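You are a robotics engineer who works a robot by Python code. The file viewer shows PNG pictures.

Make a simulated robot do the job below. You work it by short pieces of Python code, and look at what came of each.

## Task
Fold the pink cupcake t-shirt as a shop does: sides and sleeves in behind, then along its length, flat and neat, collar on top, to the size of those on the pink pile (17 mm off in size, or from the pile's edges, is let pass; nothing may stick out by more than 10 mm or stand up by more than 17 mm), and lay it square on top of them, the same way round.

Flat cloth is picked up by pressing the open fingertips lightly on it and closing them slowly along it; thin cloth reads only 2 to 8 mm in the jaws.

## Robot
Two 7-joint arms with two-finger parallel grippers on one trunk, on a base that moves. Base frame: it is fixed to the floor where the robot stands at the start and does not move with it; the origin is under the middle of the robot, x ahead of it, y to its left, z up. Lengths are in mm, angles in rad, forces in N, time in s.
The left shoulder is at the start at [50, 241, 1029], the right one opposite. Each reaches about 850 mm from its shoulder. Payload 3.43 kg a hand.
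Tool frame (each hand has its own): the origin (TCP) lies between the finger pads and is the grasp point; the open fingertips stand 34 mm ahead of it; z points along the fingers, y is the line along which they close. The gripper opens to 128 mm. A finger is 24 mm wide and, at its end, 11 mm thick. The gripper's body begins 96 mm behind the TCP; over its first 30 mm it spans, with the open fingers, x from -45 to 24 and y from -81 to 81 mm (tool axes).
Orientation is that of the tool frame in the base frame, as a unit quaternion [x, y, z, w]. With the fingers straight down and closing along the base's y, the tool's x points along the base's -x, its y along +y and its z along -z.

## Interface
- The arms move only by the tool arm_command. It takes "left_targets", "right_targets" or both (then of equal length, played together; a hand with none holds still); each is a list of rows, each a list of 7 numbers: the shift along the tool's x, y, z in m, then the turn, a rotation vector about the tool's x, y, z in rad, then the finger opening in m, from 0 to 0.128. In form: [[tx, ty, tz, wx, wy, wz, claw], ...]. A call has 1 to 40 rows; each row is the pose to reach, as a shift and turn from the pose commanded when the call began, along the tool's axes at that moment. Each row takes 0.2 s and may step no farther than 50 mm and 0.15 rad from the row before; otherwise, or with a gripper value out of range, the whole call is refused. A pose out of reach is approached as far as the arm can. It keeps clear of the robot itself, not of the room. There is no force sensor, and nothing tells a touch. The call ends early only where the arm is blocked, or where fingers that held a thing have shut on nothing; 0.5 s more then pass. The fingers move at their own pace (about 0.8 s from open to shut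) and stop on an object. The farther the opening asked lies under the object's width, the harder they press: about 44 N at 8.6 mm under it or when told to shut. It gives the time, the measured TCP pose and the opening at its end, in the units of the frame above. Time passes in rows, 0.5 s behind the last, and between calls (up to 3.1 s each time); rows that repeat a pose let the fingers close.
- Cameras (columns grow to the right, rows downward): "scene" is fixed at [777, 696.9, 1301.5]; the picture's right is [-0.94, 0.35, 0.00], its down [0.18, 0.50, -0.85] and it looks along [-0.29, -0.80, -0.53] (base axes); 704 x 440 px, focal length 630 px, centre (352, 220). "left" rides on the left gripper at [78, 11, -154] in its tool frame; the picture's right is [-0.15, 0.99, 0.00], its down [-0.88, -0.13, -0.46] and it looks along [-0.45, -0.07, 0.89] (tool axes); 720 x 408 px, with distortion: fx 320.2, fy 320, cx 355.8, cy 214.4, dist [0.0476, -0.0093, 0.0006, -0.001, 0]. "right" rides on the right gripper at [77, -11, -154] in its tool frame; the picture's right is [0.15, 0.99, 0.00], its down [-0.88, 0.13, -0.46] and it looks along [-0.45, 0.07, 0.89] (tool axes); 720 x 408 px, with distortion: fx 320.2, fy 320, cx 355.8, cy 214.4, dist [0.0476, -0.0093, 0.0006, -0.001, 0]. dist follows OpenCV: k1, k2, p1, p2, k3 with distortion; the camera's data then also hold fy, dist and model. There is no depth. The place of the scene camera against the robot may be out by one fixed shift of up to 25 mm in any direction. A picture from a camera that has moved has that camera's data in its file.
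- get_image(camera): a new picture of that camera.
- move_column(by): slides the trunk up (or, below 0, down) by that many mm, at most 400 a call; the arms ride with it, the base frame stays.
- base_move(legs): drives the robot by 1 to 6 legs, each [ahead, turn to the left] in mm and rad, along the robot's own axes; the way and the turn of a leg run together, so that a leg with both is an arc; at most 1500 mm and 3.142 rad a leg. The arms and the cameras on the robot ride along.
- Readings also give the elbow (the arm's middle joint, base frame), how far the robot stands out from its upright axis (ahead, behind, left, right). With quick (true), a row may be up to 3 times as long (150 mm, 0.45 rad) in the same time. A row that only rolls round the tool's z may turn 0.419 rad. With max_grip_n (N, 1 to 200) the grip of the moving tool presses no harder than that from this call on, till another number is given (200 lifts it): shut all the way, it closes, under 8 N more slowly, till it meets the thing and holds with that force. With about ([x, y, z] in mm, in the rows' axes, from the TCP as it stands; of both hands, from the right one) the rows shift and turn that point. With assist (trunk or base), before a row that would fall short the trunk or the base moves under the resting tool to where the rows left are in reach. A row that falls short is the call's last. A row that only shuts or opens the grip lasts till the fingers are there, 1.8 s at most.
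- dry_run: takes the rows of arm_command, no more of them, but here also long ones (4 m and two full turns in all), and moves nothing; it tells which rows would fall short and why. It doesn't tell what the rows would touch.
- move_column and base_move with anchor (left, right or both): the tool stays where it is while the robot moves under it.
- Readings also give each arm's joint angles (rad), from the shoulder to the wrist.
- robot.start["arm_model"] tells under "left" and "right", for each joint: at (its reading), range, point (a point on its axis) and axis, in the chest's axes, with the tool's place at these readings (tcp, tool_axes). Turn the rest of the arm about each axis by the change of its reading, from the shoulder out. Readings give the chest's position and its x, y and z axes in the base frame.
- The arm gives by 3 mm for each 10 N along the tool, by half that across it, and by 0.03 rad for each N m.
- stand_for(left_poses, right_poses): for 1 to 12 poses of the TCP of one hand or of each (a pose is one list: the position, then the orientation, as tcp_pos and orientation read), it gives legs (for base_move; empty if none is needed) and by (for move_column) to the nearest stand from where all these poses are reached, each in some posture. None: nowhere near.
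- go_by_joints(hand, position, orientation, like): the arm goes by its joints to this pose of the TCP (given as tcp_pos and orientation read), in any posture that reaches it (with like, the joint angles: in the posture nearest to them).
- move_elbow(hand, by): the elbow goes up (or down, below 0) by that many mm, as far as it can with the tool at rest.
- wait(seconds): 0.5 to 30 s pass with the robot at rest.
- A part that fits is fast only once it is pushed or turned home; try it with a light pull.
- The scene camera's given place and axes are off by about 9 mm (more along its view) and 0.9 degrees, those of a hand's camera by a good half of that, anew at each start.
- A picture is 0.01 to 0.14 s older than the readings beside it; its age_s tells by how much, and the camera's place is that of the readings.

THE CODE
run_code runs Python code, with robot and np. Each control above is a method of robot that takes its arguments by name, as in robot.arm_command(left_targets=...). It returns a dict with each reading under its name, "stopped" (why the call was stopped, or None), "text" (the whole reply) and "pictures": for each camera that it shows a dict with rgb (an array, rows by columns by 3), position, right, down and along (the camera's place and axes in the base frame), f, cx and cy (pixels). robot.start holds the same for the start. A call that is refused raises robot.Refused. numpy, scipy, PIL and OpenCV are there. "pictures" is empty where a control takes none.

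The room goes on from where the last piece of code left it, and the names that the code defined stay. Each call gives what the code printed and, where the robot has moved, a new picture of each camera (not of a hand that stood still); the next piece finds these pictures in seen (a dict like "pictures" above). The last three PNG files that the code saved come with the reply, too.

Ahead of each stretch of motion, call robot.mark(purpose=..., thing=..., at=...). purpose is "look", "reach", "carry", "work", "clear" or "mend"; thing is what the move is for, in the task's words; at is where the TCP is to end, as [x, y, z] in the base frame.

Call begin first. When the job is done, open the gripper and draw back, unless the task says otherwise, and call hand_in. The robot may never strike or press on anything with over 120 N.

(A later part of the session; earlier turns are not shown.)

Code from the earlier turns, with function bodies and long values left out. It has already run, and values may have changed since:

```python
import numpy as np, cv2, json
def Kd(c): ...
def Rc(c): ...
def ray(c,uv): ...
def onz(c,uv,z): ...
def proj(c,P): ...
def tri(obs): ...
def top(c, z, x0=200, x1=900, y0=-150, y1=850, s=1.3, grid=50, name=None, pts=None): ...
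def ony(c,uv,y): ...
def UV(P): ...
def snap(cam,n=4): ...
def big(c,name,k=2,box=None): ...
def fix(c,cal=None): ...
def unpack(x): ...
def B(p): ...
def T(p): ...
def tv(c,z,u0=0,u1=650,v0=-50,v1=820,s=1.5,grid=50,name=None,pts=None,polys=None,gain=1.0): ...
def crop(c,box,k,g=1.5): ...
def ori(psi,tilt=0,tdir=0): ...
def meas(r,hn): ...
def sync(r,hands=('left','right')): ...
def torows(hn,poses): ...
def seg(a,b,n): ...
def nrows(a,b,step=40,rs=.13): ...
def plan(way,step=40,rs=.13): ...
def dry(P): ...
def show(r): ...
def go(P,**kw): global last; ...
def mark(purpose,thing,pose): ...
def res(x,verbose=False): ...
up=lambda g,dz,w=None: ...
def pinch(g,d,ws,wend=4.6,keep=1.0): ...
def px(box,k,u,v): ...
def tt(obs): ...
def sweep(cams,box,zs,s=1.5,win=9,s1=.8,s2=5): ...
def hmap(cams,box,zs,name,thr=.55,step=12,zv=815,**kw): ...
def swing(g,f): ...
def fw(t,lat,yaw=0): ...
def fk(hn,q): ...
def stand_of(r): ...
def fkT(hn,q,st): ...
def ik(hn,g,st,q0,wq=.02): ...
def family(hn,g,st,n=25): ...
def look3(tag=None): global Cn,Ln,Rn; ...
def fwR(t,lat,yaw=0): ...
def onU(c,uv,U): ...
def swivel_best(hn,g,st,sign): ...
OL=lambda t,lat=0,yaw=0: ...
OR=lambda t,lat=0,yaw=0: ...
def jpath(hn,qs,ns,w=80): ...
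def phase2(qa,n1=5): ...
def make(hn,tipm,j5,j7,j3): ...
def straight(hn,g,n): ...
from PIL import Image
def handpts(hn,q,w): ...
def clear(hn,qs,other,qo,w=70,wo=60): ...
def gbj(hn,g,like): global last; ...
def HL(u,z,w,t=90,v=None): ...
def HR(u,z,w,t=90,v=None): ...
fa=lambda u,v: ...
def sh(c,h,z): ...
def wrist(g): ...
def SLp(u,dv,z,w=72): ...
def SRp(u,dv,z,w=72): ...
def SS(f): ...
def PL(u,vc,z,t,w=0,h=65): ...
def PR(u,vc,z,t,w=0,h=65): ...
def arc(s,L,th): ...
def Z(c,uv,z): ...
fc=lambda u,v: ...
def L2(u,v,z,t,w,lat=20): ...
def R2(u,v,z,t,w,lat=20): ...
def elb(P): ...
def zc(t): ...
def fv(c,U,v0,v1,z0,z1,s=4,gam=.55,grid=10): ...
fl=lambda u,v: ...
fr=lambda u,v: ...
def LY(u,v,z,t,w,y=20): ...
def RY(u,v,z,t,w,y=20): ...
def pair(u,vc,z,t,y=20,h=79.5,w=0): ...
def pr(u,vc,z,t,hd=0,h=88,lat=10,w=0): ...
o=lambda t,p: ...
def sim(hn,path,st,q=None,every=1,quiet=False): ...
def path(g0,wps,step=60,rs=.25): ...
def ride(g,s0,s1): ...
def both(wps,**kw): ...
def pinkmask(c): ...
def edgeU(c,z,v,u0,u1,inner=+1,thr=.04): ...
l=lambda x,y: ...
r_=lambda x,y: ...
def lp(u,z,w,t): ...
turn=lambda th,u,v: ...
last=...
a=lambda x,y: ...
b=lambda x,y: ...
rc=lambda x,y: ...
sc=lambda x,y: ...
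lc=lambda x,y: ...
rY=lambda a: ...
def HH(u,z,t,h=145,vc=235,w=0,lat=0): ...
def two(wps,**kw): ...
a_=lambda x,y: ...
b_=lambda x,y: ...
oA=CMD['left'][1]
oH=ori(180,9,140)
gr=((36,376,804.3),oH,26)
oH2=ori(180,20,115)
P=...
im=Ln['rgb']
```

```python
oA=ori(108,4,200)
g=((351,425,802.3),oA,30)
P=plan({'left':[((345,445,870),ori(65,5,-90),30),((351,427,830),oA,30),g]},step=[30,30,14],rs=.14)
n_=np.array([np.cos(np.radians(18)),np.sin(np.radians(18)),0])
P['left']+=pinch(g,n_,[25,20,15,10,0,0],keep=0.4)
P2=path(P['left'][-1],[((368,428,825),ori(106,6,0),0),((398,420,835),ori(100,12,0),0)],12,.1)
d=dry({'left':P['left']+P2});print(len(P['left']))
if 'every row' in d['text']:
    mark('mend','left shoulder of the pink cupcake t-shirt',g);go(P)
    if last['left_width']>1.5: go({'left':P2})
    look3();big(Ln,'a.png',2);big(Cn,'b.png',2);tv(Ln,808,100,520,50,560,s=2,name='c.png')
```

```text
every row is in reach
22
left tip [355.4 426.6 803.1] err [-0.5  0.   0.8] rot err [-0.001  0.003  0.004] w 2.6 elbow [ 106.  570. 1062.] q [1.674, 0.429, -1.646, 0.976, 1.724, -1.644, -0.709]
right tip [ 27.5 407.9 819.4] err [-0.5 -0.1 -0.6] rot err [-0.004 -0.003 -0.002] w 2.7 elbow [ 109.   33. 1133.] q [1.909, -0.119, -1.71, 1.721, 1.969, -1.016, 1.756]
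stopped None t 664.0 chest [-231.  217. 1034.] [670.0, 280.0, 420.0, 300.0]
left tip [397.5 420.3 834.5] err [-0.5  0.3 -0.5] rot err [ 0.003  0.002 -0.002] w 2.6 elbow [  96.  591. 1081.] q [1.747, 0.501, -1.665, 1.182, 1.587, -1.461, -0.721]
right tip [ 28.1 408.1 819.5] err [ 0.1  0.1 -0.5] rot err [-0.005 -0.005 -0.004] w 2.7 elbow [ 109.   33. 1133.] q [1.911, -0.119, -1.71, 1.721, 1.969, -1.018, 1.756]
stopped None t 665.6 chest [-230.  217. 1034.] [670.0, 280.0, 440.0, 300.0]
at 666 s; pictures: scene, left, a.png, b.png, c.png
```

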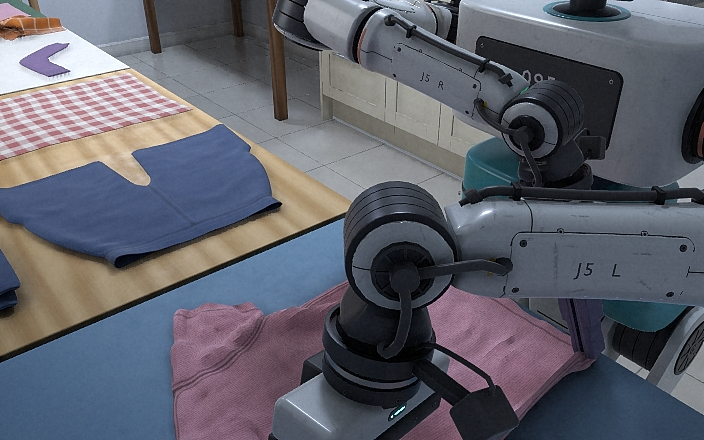

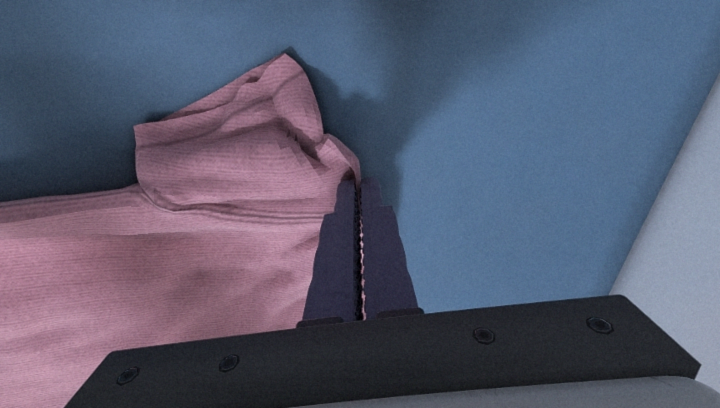

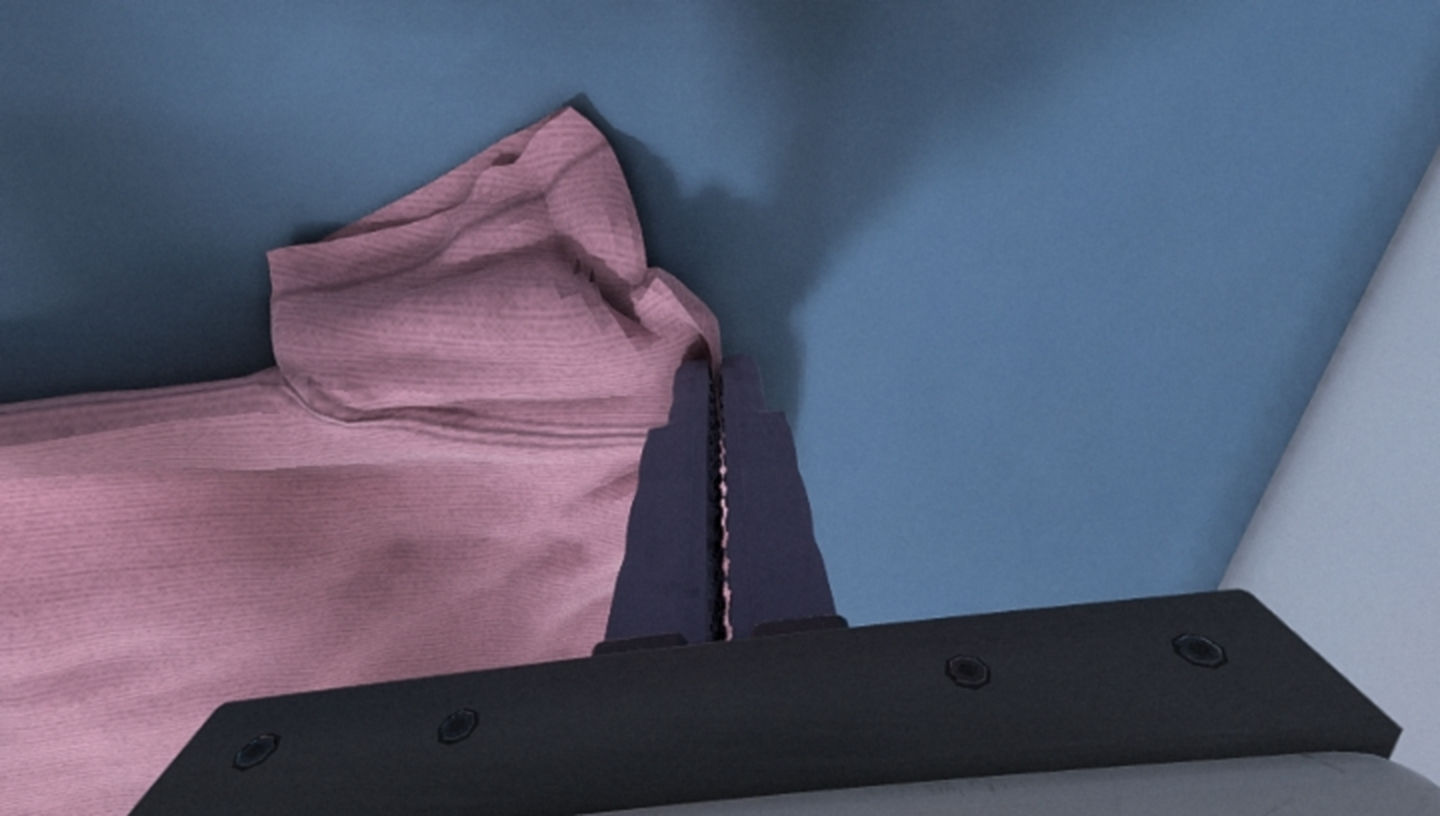

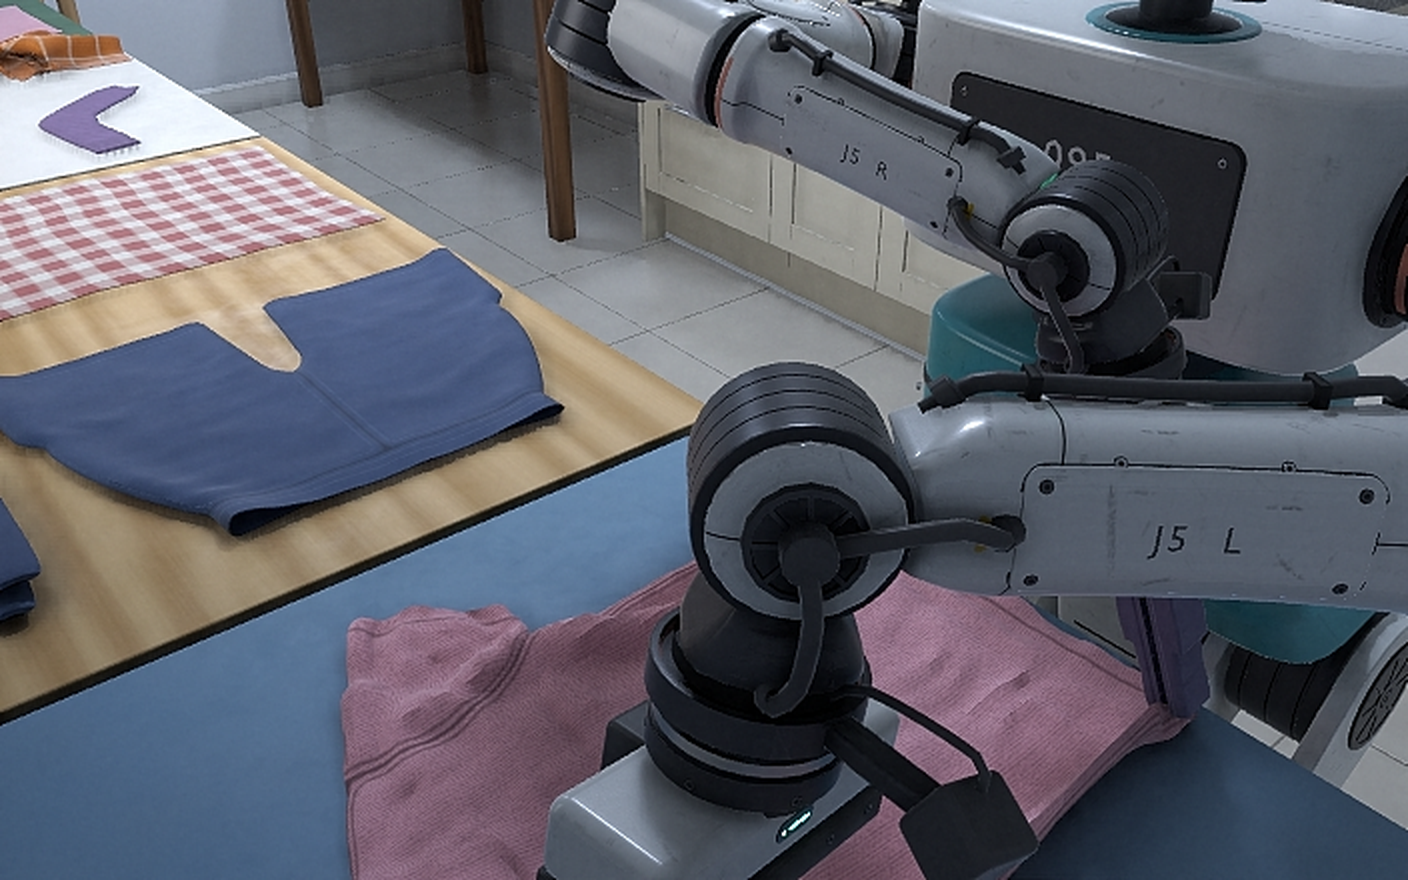

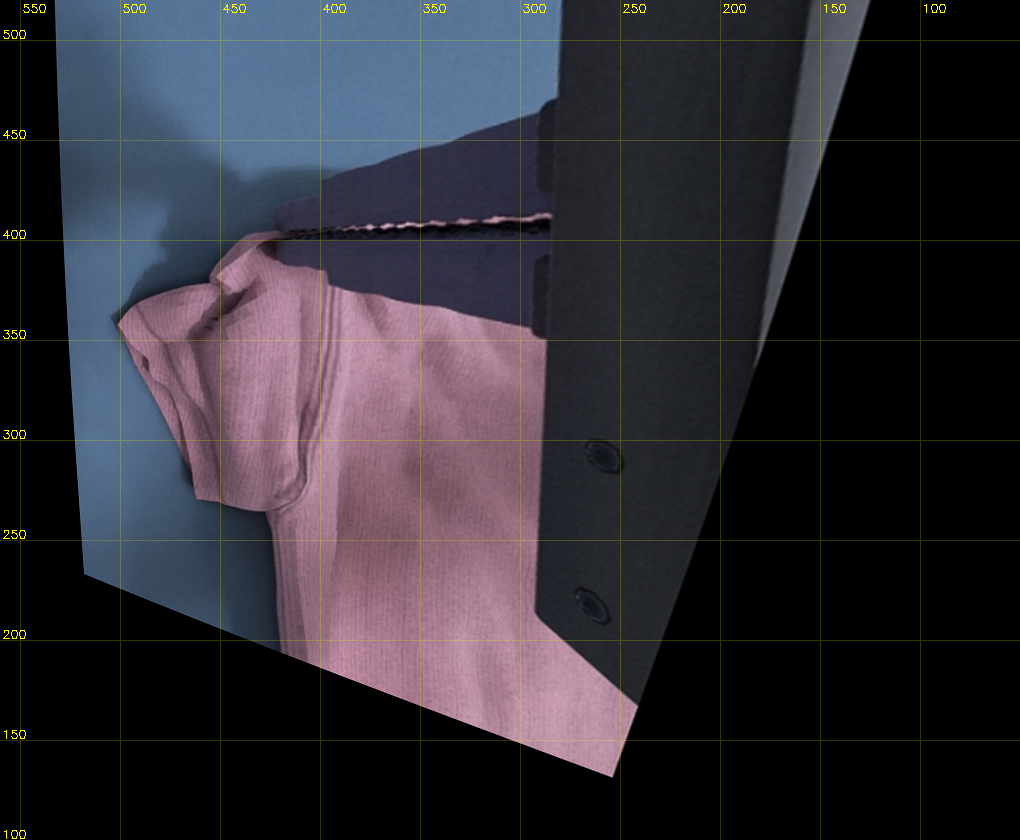

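```python
oA=ori(100,8,0)
wl=[((394,421,812),oA,0),((390,421,808),oA,14),((392,421,808),oA,30),((398,424,812),oA,36),((385,445,870),ori(75,8,-10),32),((352,480,872),ori(22,6,-50),28)]
P=plan({'left':wl},step=[12,10,10,10,30,30],rs=.14)
d=dry(P);print(len(P['left']));elb(P)
if 'every row' in d['text']:
    mark('reach','left sleeve of the pink cupcake t-shirt',wl[-1]);go(P)
    look3();big(Ln,'a.png',2);tv(Ln,808,100,520,50,560,s=2,name='c.png');tv(Ln,808,240,440,380,560,s=5,grid=20,name='b.png')
```

```text
every row is in reach
16
[(586, 535), (581, 541), (585, 537), (583, 539), (579, 545), (585, 543), (590, 541), (594, 540), (598, 540), (605, 537), (611, 534), (617, 532), (622, 531), (626, 530), (630, 529), (634, 528)]
left tip [351.8 480.4 872.1] err [-0.2  0.4  0.1] rot err [-0.002 -0.003  0.   ] w 29.8 elbow [  69.  634. 1086.] q [1.78, 0.663, -1.576, 1.19, 1.716, -1.646, -2.222]
right tip [ 27.7 408.1 819.4] err [-0.3  0.1 -0.6] rot err [-0.004 -0.003 -0.002] w 2.7 elbow [ 109.   33. 1132.] q [1.911, -0.119, -1.709, 1.719, 1.97, -1.019, 1.754]
stopped None t 669.3 chest [-230.  217. 1033.] [670.0, 280.0, 480.0, 300.0]
at 669 s; pictures: scene, left, a.png, c.png, b.png
```

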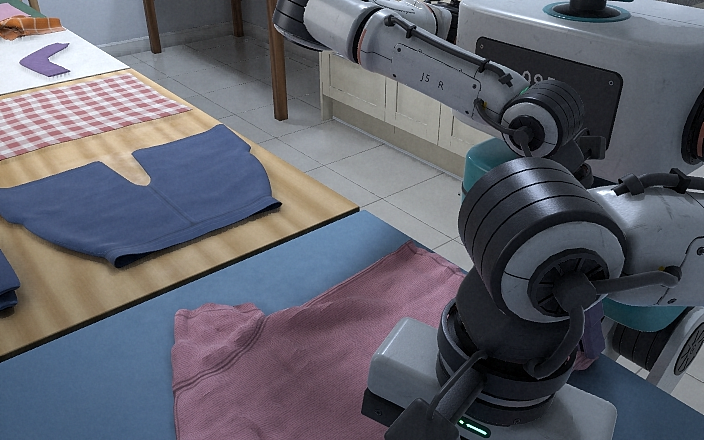

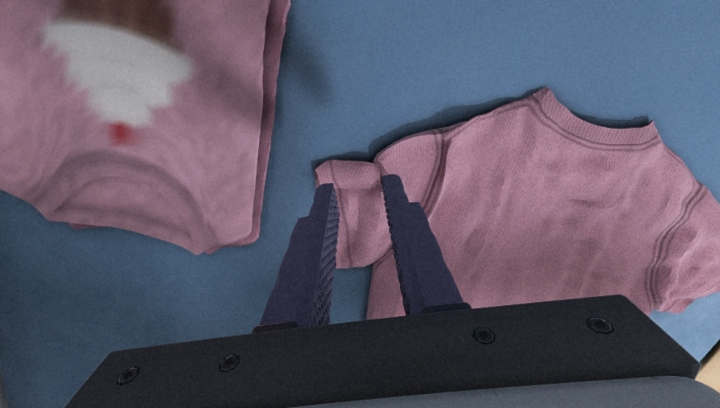

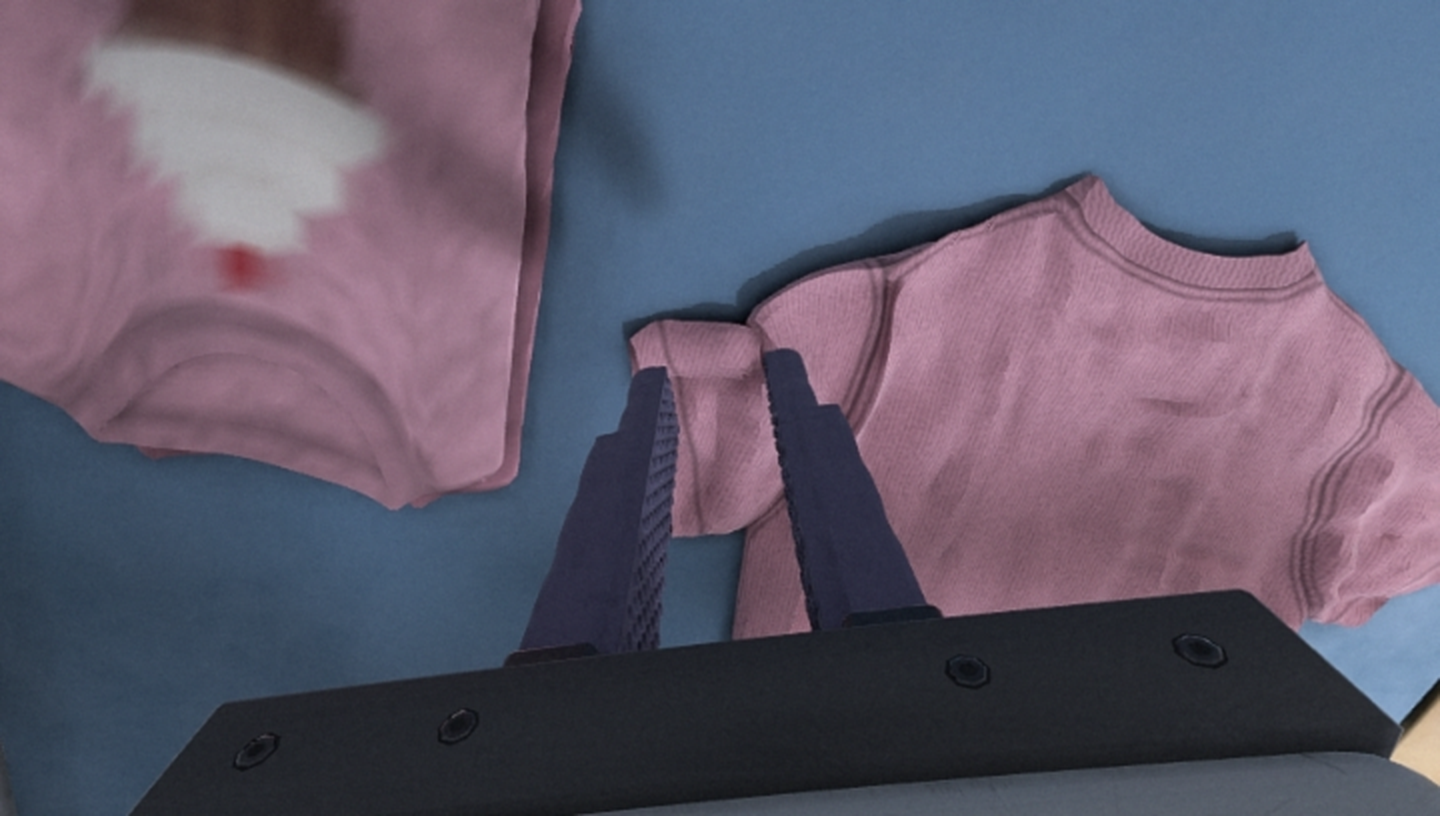

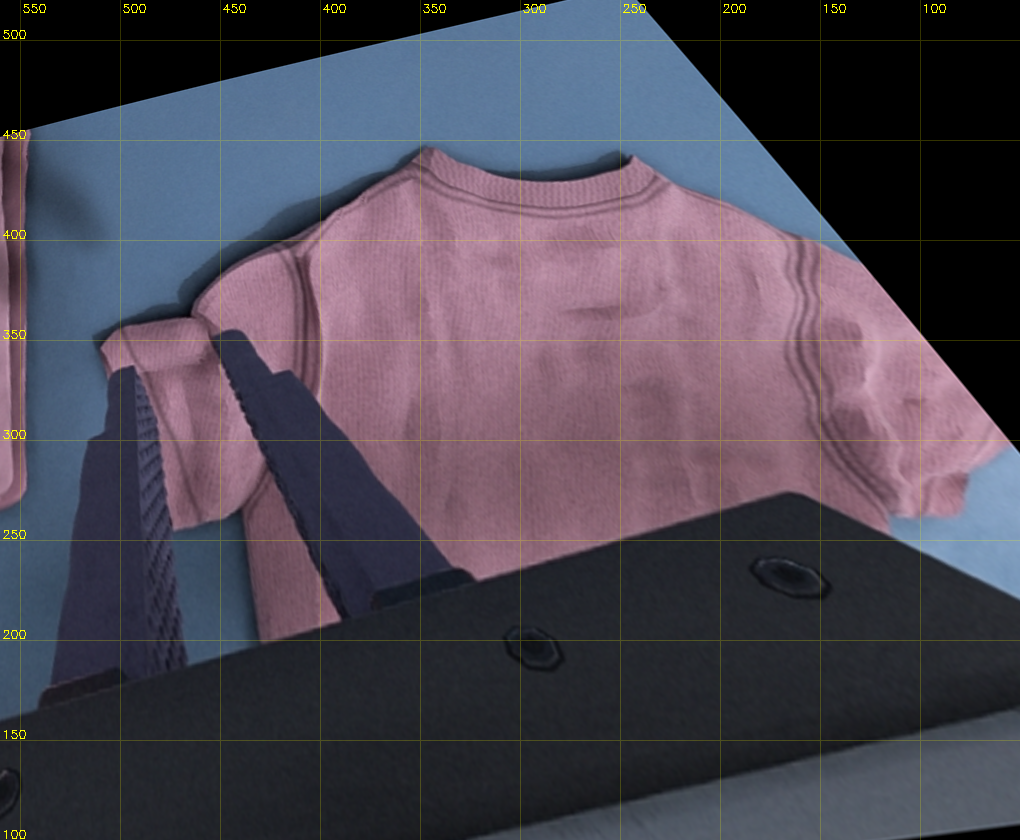

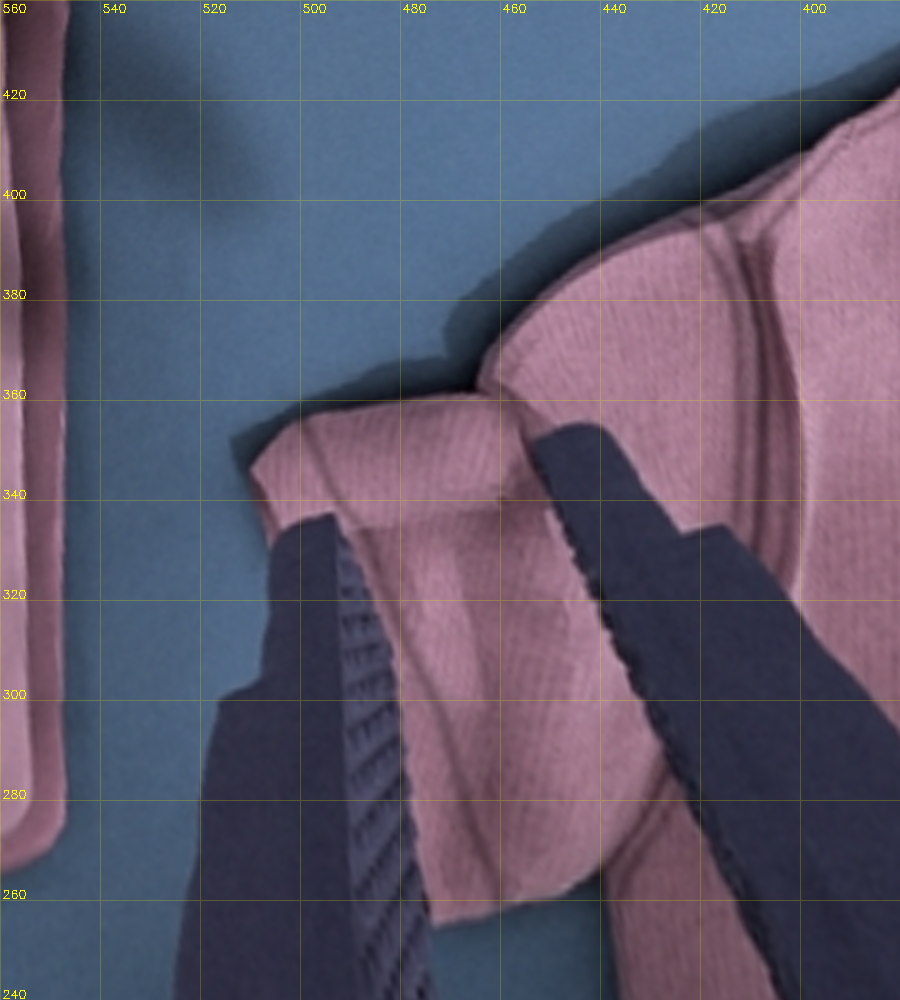

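```python
oA=ori(21,3,-69)
g=((334,496.5,802),oA,26)
n_=np.array([-.36,.93,0])
P=plan({'left':[((337,495,830),oA,26),g]},step=[30,14],rs=.14)
P['left']+=pinch(g,n_,[22,18,14,10,0,0],keep=0.4)
mark('reach','left sleeve of the pink cupcake t-shirt',g);go(P)
if last['left_width']>1.5:
    P=plan({'left':[((331,502,822),ori(18,6,-60),0),((326,503,835),ori(15,8,-50),0)],'right':[((26,425,822),ori(180,24,112),0),((24,442,826),ori(180,28,108),0)]},step=8,rs=.1)
    d=dry(P)
    if 'every row' in d['text']: mark('work','left side of the pink cupcake t-shirt',P['left'][-1]);go(P)
look3();big(Ln,'a.png',2);tv(Ln,806,100,520,50,560,s=2,name='c.png');tv(Cn,805,-10,450,0,480,s=2,name='b.png')
```

```text
left tip [332.4 500.2 802.4] err [-0.  -0.2  0.4] rot err [-0.001  0.     0.002] w 2.9 elbow [  61.  651. 1059.] q [1.681, 0.73, -1.628, 1.278, 1.677, -1.569, -2.232]
right tip [ 27.5 407.9 819.5] err [-0.5 -0.1 -0.5] rot err [-0.004 -0.003 -0.002] w 2.7 elbow [ 109.   33. 1132.] q [1.911, -0.119, -1.709, 1.719, 1.97, -1.018, 1.754]
stopped None t 672.7 chest [-230.  217. 1033.] [660.0, 280.0, 500.0, 300.0]
every row is in reach
left tip [326.3 503.  835. ] err [0.3 0.  0. ] rot err [-0.003  0.     0.003] w 2.7 elbow [  39.  675. 1065.] q [1.712, 0.827, -1.571, 1.389, 1.691, -1.559, -2.313]
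right tip [ 23.5 442.  825.8] err [-0.5  0.  -0.2] rot err [ 0.002  0.001 -0.001] w 2.7 elbow [ 114.   31. 1120.] q [1.868, -0.108, -1.702, 1.745, 1.885, -0.878, 1.789]
stopped None t 674.2 chest [-230.  217. 1033.] [640.0, 280.0, 520.0, 300.0]
at 674 s; pictures: scene, right, left, a.png, c.png, b.png
```

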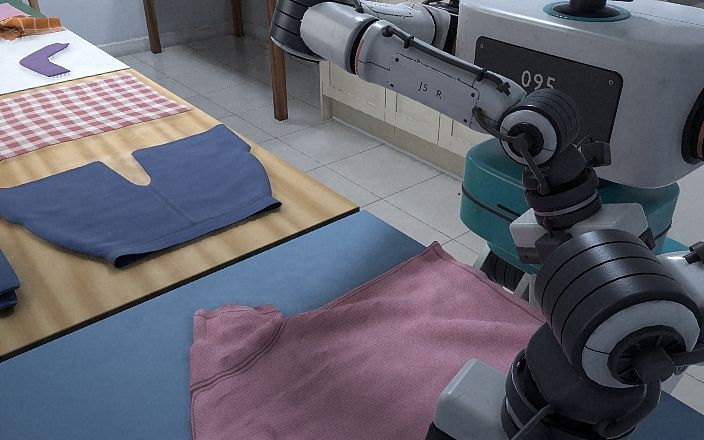

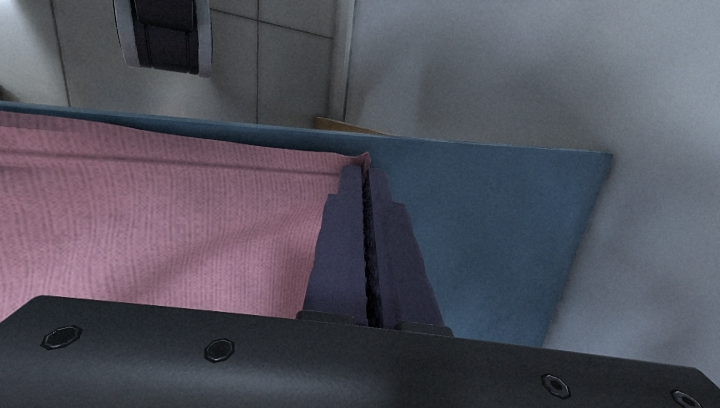

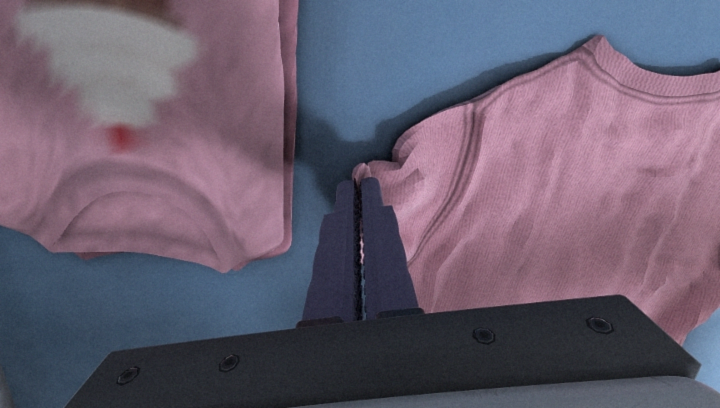

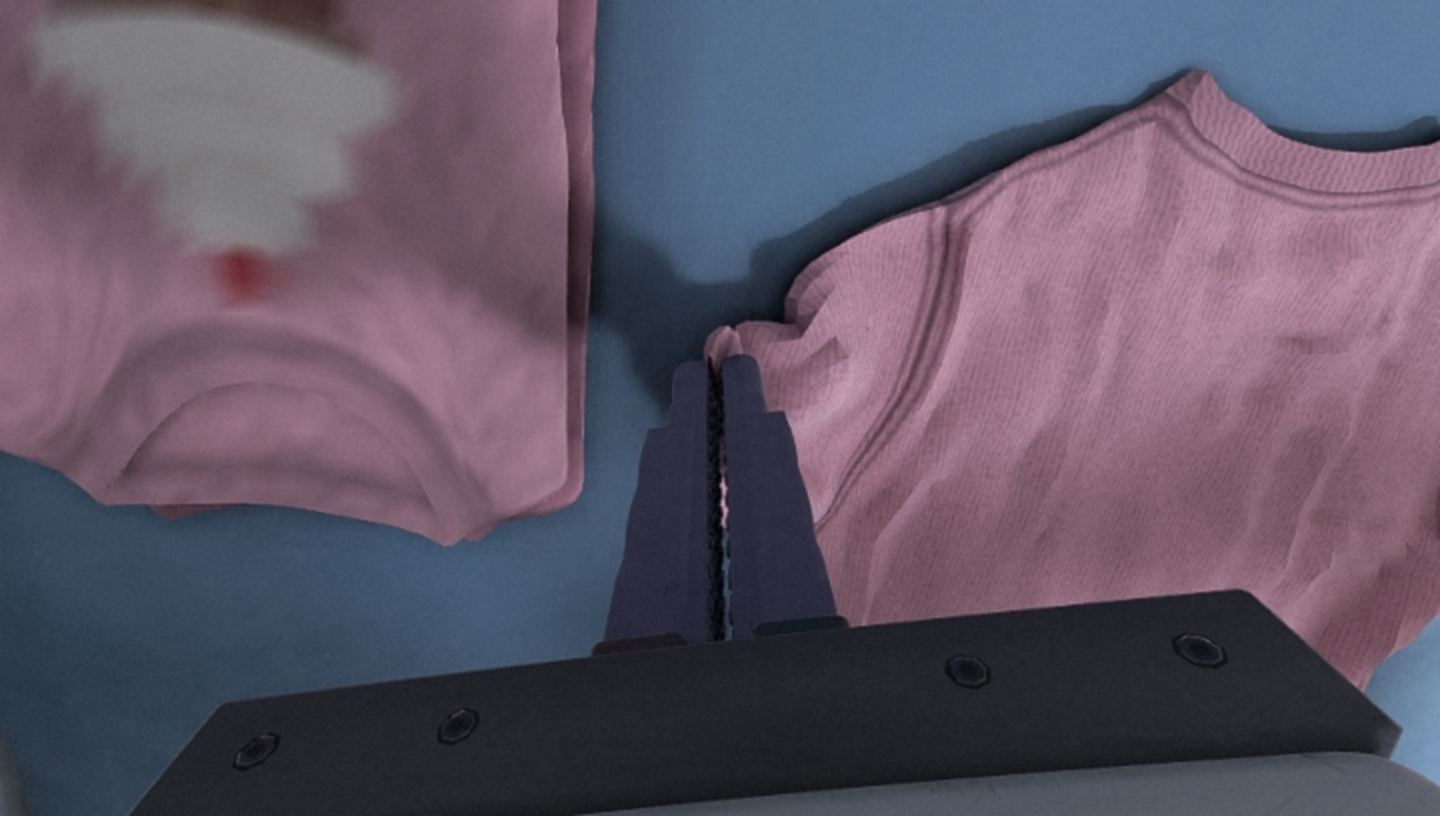

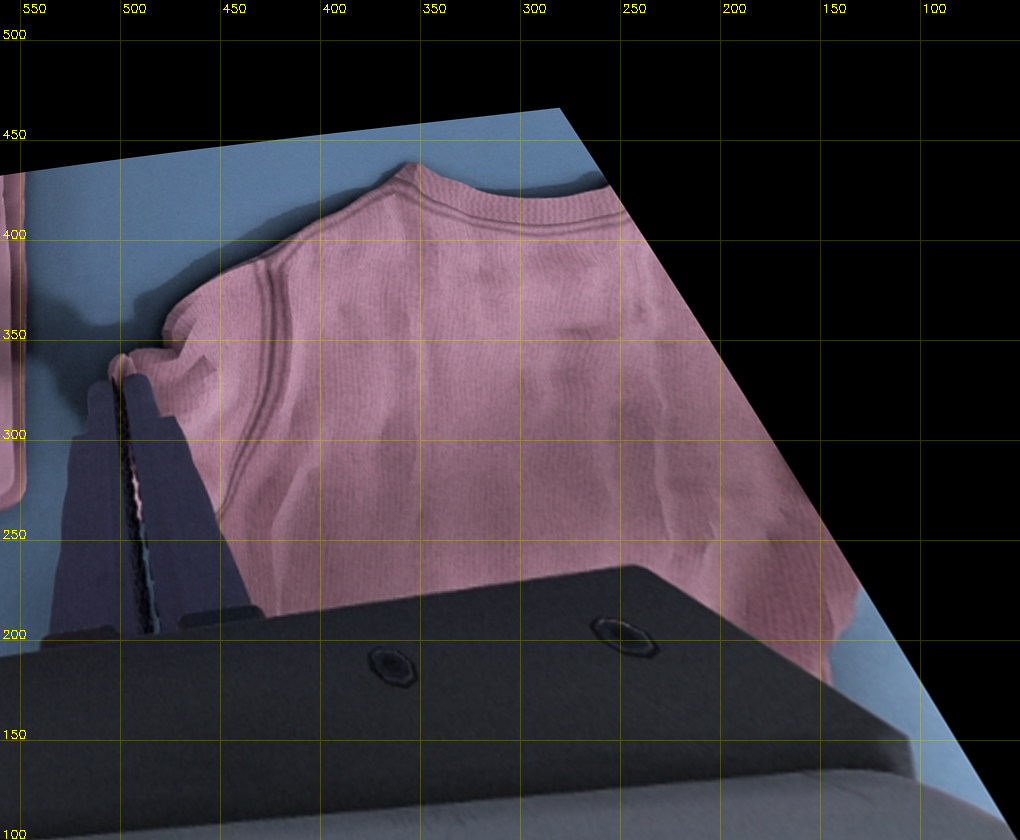

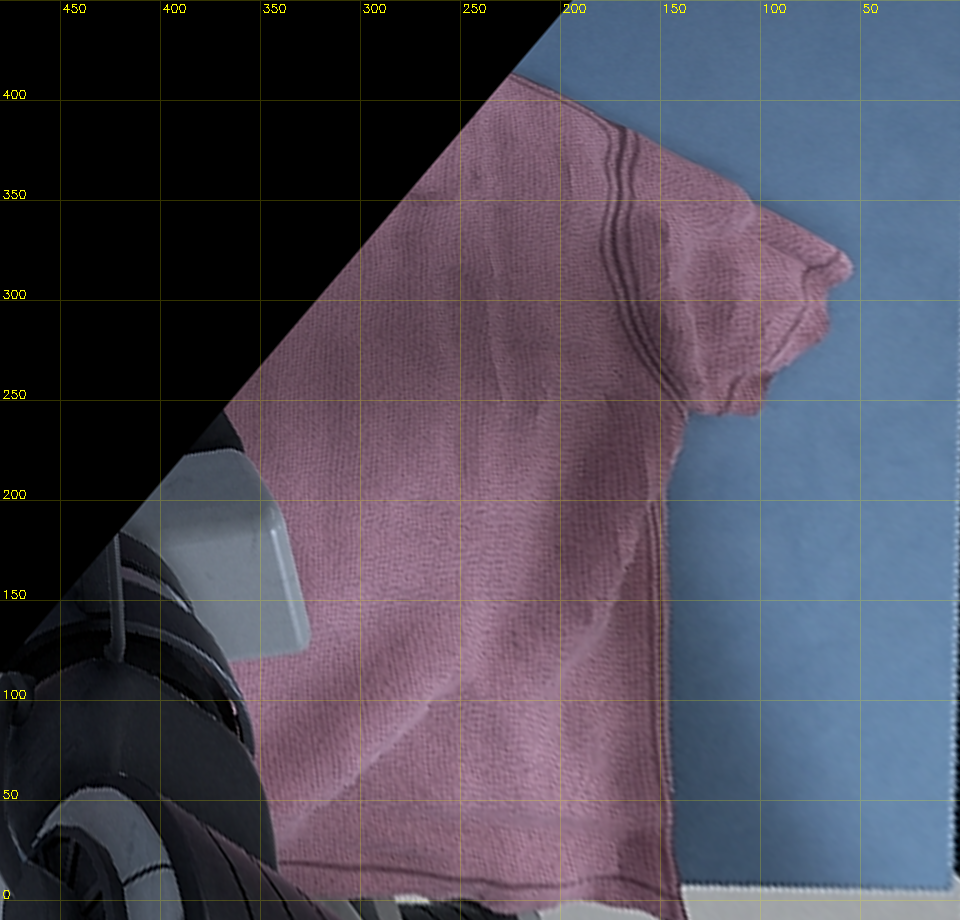

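```python
im=Ln['rgb'];Image.fromarray((255*(im[90:250,330:500]/255.)**.8).astype(np.uint8)).resize((1190,1120),Image.LANCZOS).save('a.png')
```

```text
at 674 s; pictures: a.png
```

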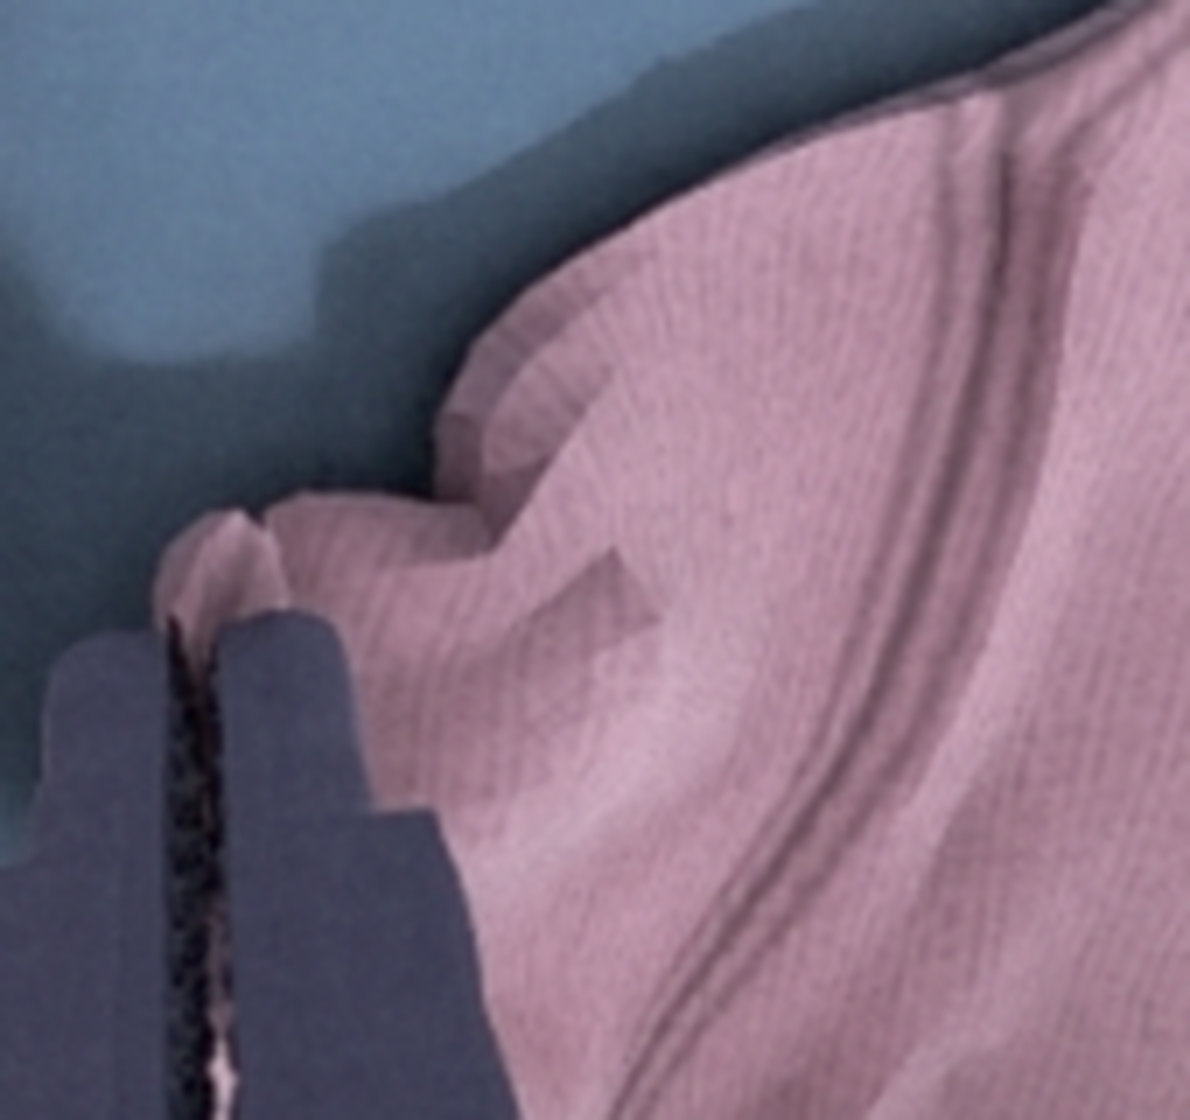

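```python
wl=[((320,481,880),ori(12,6,-40),0),((314,436,915),ori(6,6,0),0),((311,380,926),ori(0,9,25),0),((311,325,905),ori(-6,13,35),0),((312,286,866),ori(-12,17,40),0),((313,272,840),ori(-15,20,42),0)]
wr=[((25,430,845),ori(180,26,110),0),((26,405,860),ori(180,23,114),0),((26,375,865),ori(180,21,119),0),((26,347,855),ori(180,20,124),0),((26,329,838),ori(180,20,128),0),((26,323,825),ori(180,20,130),0)]
P=plan({'left':wl,'right':wr},step=20,rs=.1)
d=dry(P);print(len(P['left']))
st=stand_of(last);ql=sim('left',P['left'],st,quiet=True);qr=sim('right',P['right'],st,quiet=True);print(fkT('left',ql,st)[2][3:6].round(),fkT('right',qr,st)[2][3:6].round())
if 'every row' in d['text']:
    mark('work','left side of the pink cupcake t-shirt',wl[-1]);go(P)
    look3();big(Ln,'a.png',2);tv(Ln,808,100,520,100,500,s=2.5,grid=20,name='b.png');tv(Rn,808,-20,200,150,450,s=3.3,grid=20,name='c.png')
```

```text
every row is in reach
18
[[ 120.  484. 1103.]
 [ 172.  401. 1103.]
 [ 244.  210. 1094.]] [[ 117.  -43. 1125.]
 [ 120.   54. 1114.]
 [  85.  252. 1079.]]
left tip [312.6 272.  839.8] err [-0.4  0.  -0.2] rot err [-0.     0.002  0.001] w 2.7 elbow [ 119.  484. 1104.] q [1.81, 0.141, -1.707, 1.377, 1.499, -1.646, -2.199]
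right tip [ 25.5 323.6 824.6] err [-0.5  0.6 -0.4] rot err [0.002 0.001 0.001] w 2.7 elbow [ 117.  -43. 1123.] q [1.873, 0.131, -1.688, 1.911, 2.023, -1.103, 1.682]
stopped None t 678.3 chest [-230.  217. 1033.] [580.0, 280.0, 330.0, 320.0]
at 678 s; pictures: scene, right, left, a.png, b.png, c.png
```

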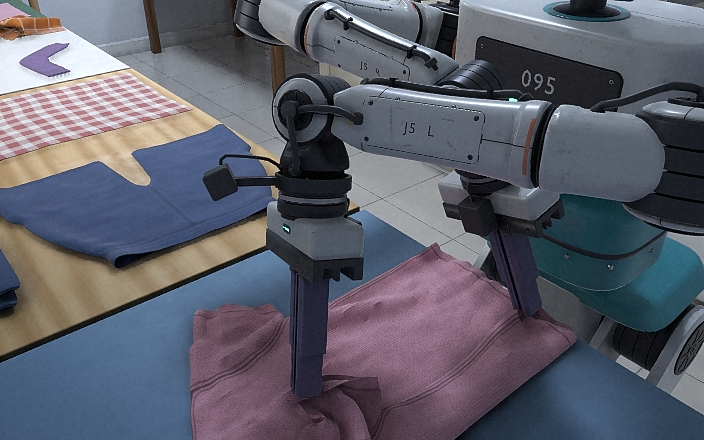

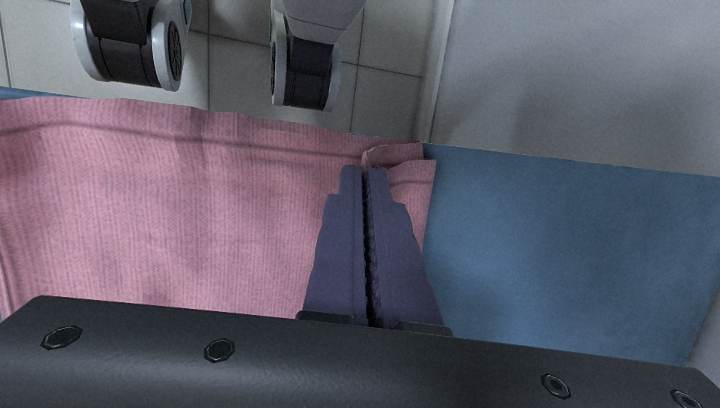

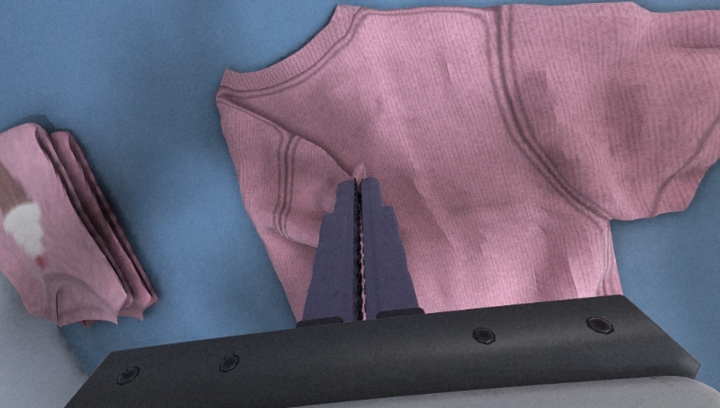

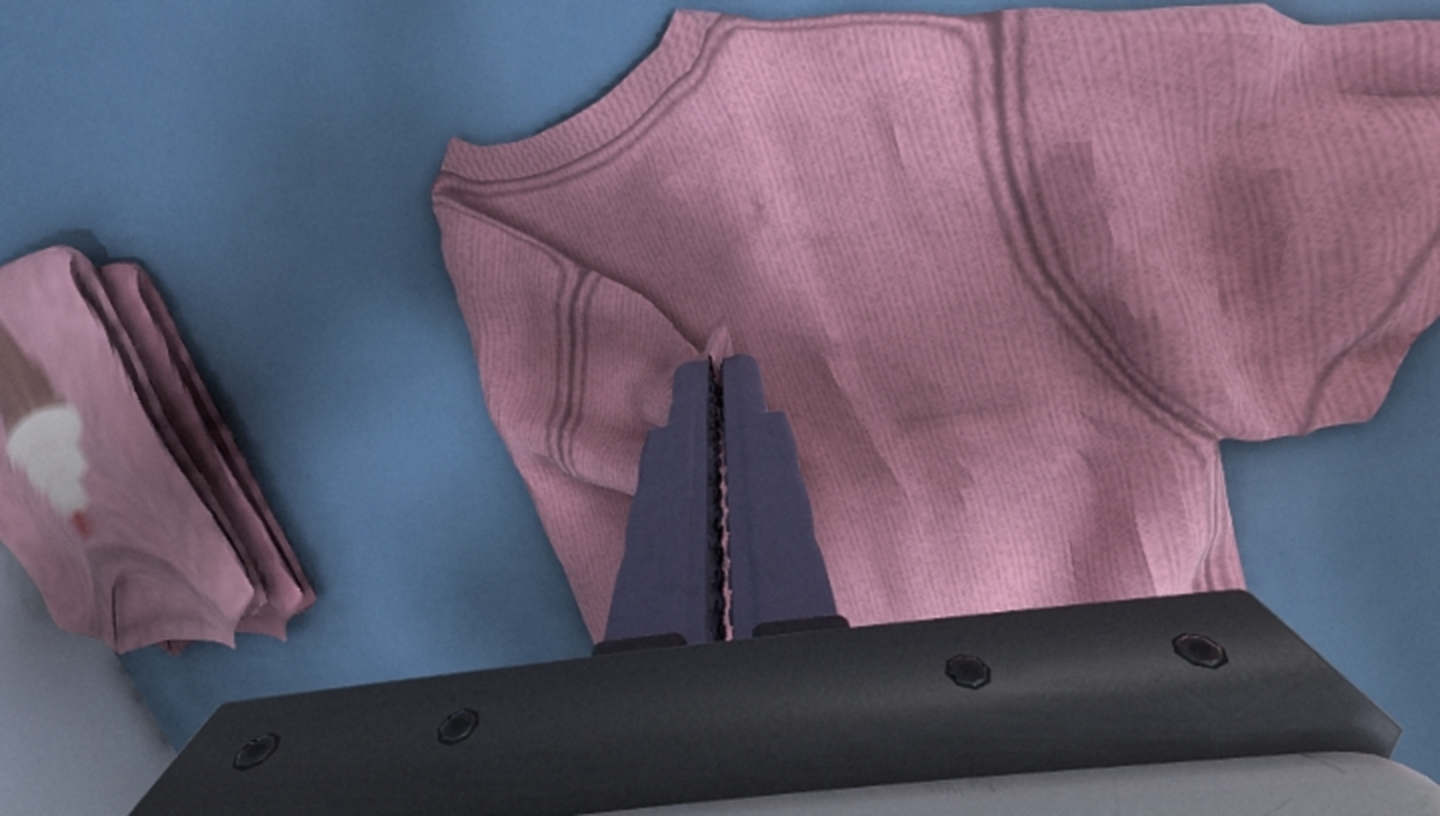

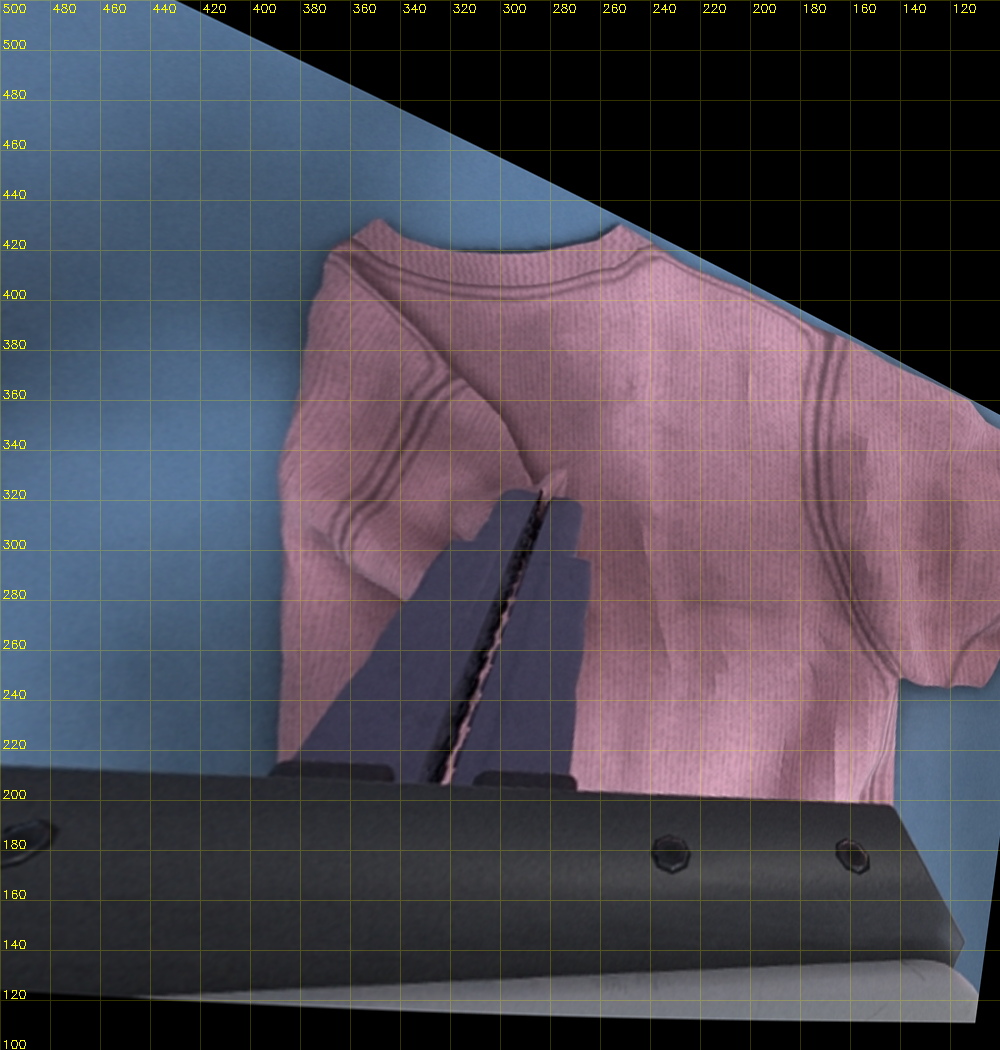

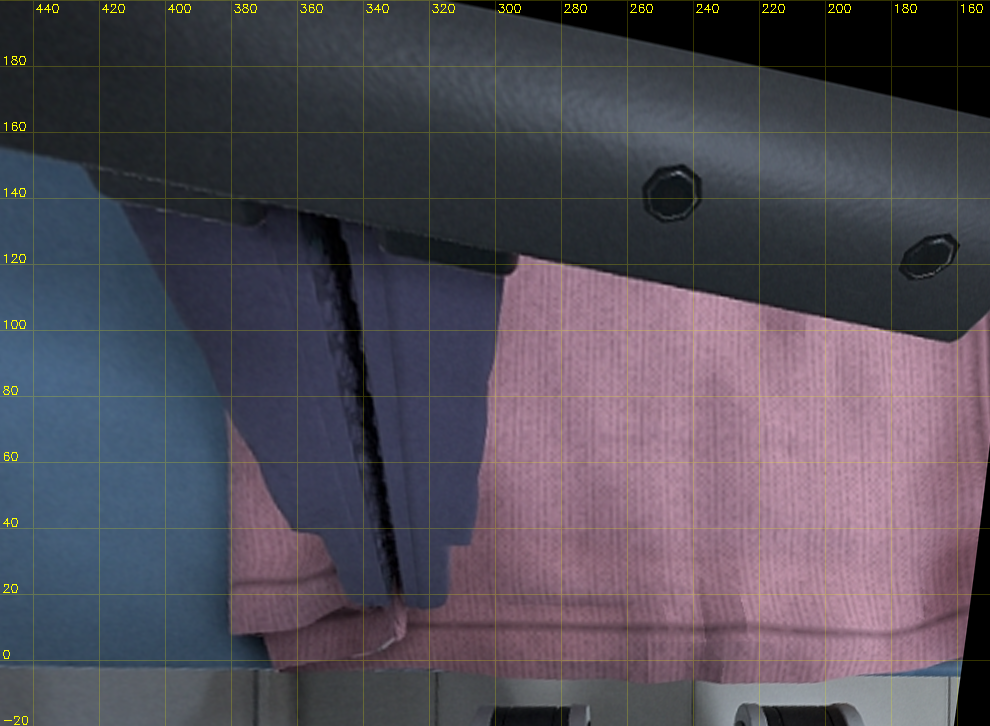

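```python
wl=[((326,266,832),ori(-15,22,45),0),((334,259,824),ori(-15,24,48),0)]
wr=[((24,320,820),ori(180,20,128),0),((22,317,816),ori(180,20,126),0)]
P=plan({'left':wl,'right':wr},step=8,rs=.1)
d=dry(P)
if 'every row' in d['text']:
    mark('work','left side of the pink cupcake t-shirt',wl[-1]);go(P)
    look3();tv(Cn,808,-20,420,150,450,s=2.5,grid=20,name='a.png');tv(Ln,808,100,520,100,500,s=2.5,grid=20,name='b.png');tv(Rn,808,-20,200,150,450,s=3.3,grid=20,name='c.png')
```

```text
every row is in reach
left tip [334.2 259.5 823.7] err [ 0.2  0.5 -0.3] rot err [ 0.001 -0.    -0.001] w 2.7 elbow [ 123.  443. 1093.] q [1.777, 0.012, -1.756, 1.206, 1.449, -1.653, -2.244]
right tip [ 21.9 317.7 815.7] err [-0.1  0.7 -0.3] rot err [-0.004 -0.003  0.004] w 2.7 elbow [ 116.  -49. 1126.] q [1.883, 0.147, -1.717, 1.963, 1.988, -1.056, 1.709]
stopped None t 679.8 chest [-230.  217. 1034.] [600.0, 280.0, 290.0, 330.0]
at 680 s; pictures: scene, right, left, a.png, b.png, c.png
```

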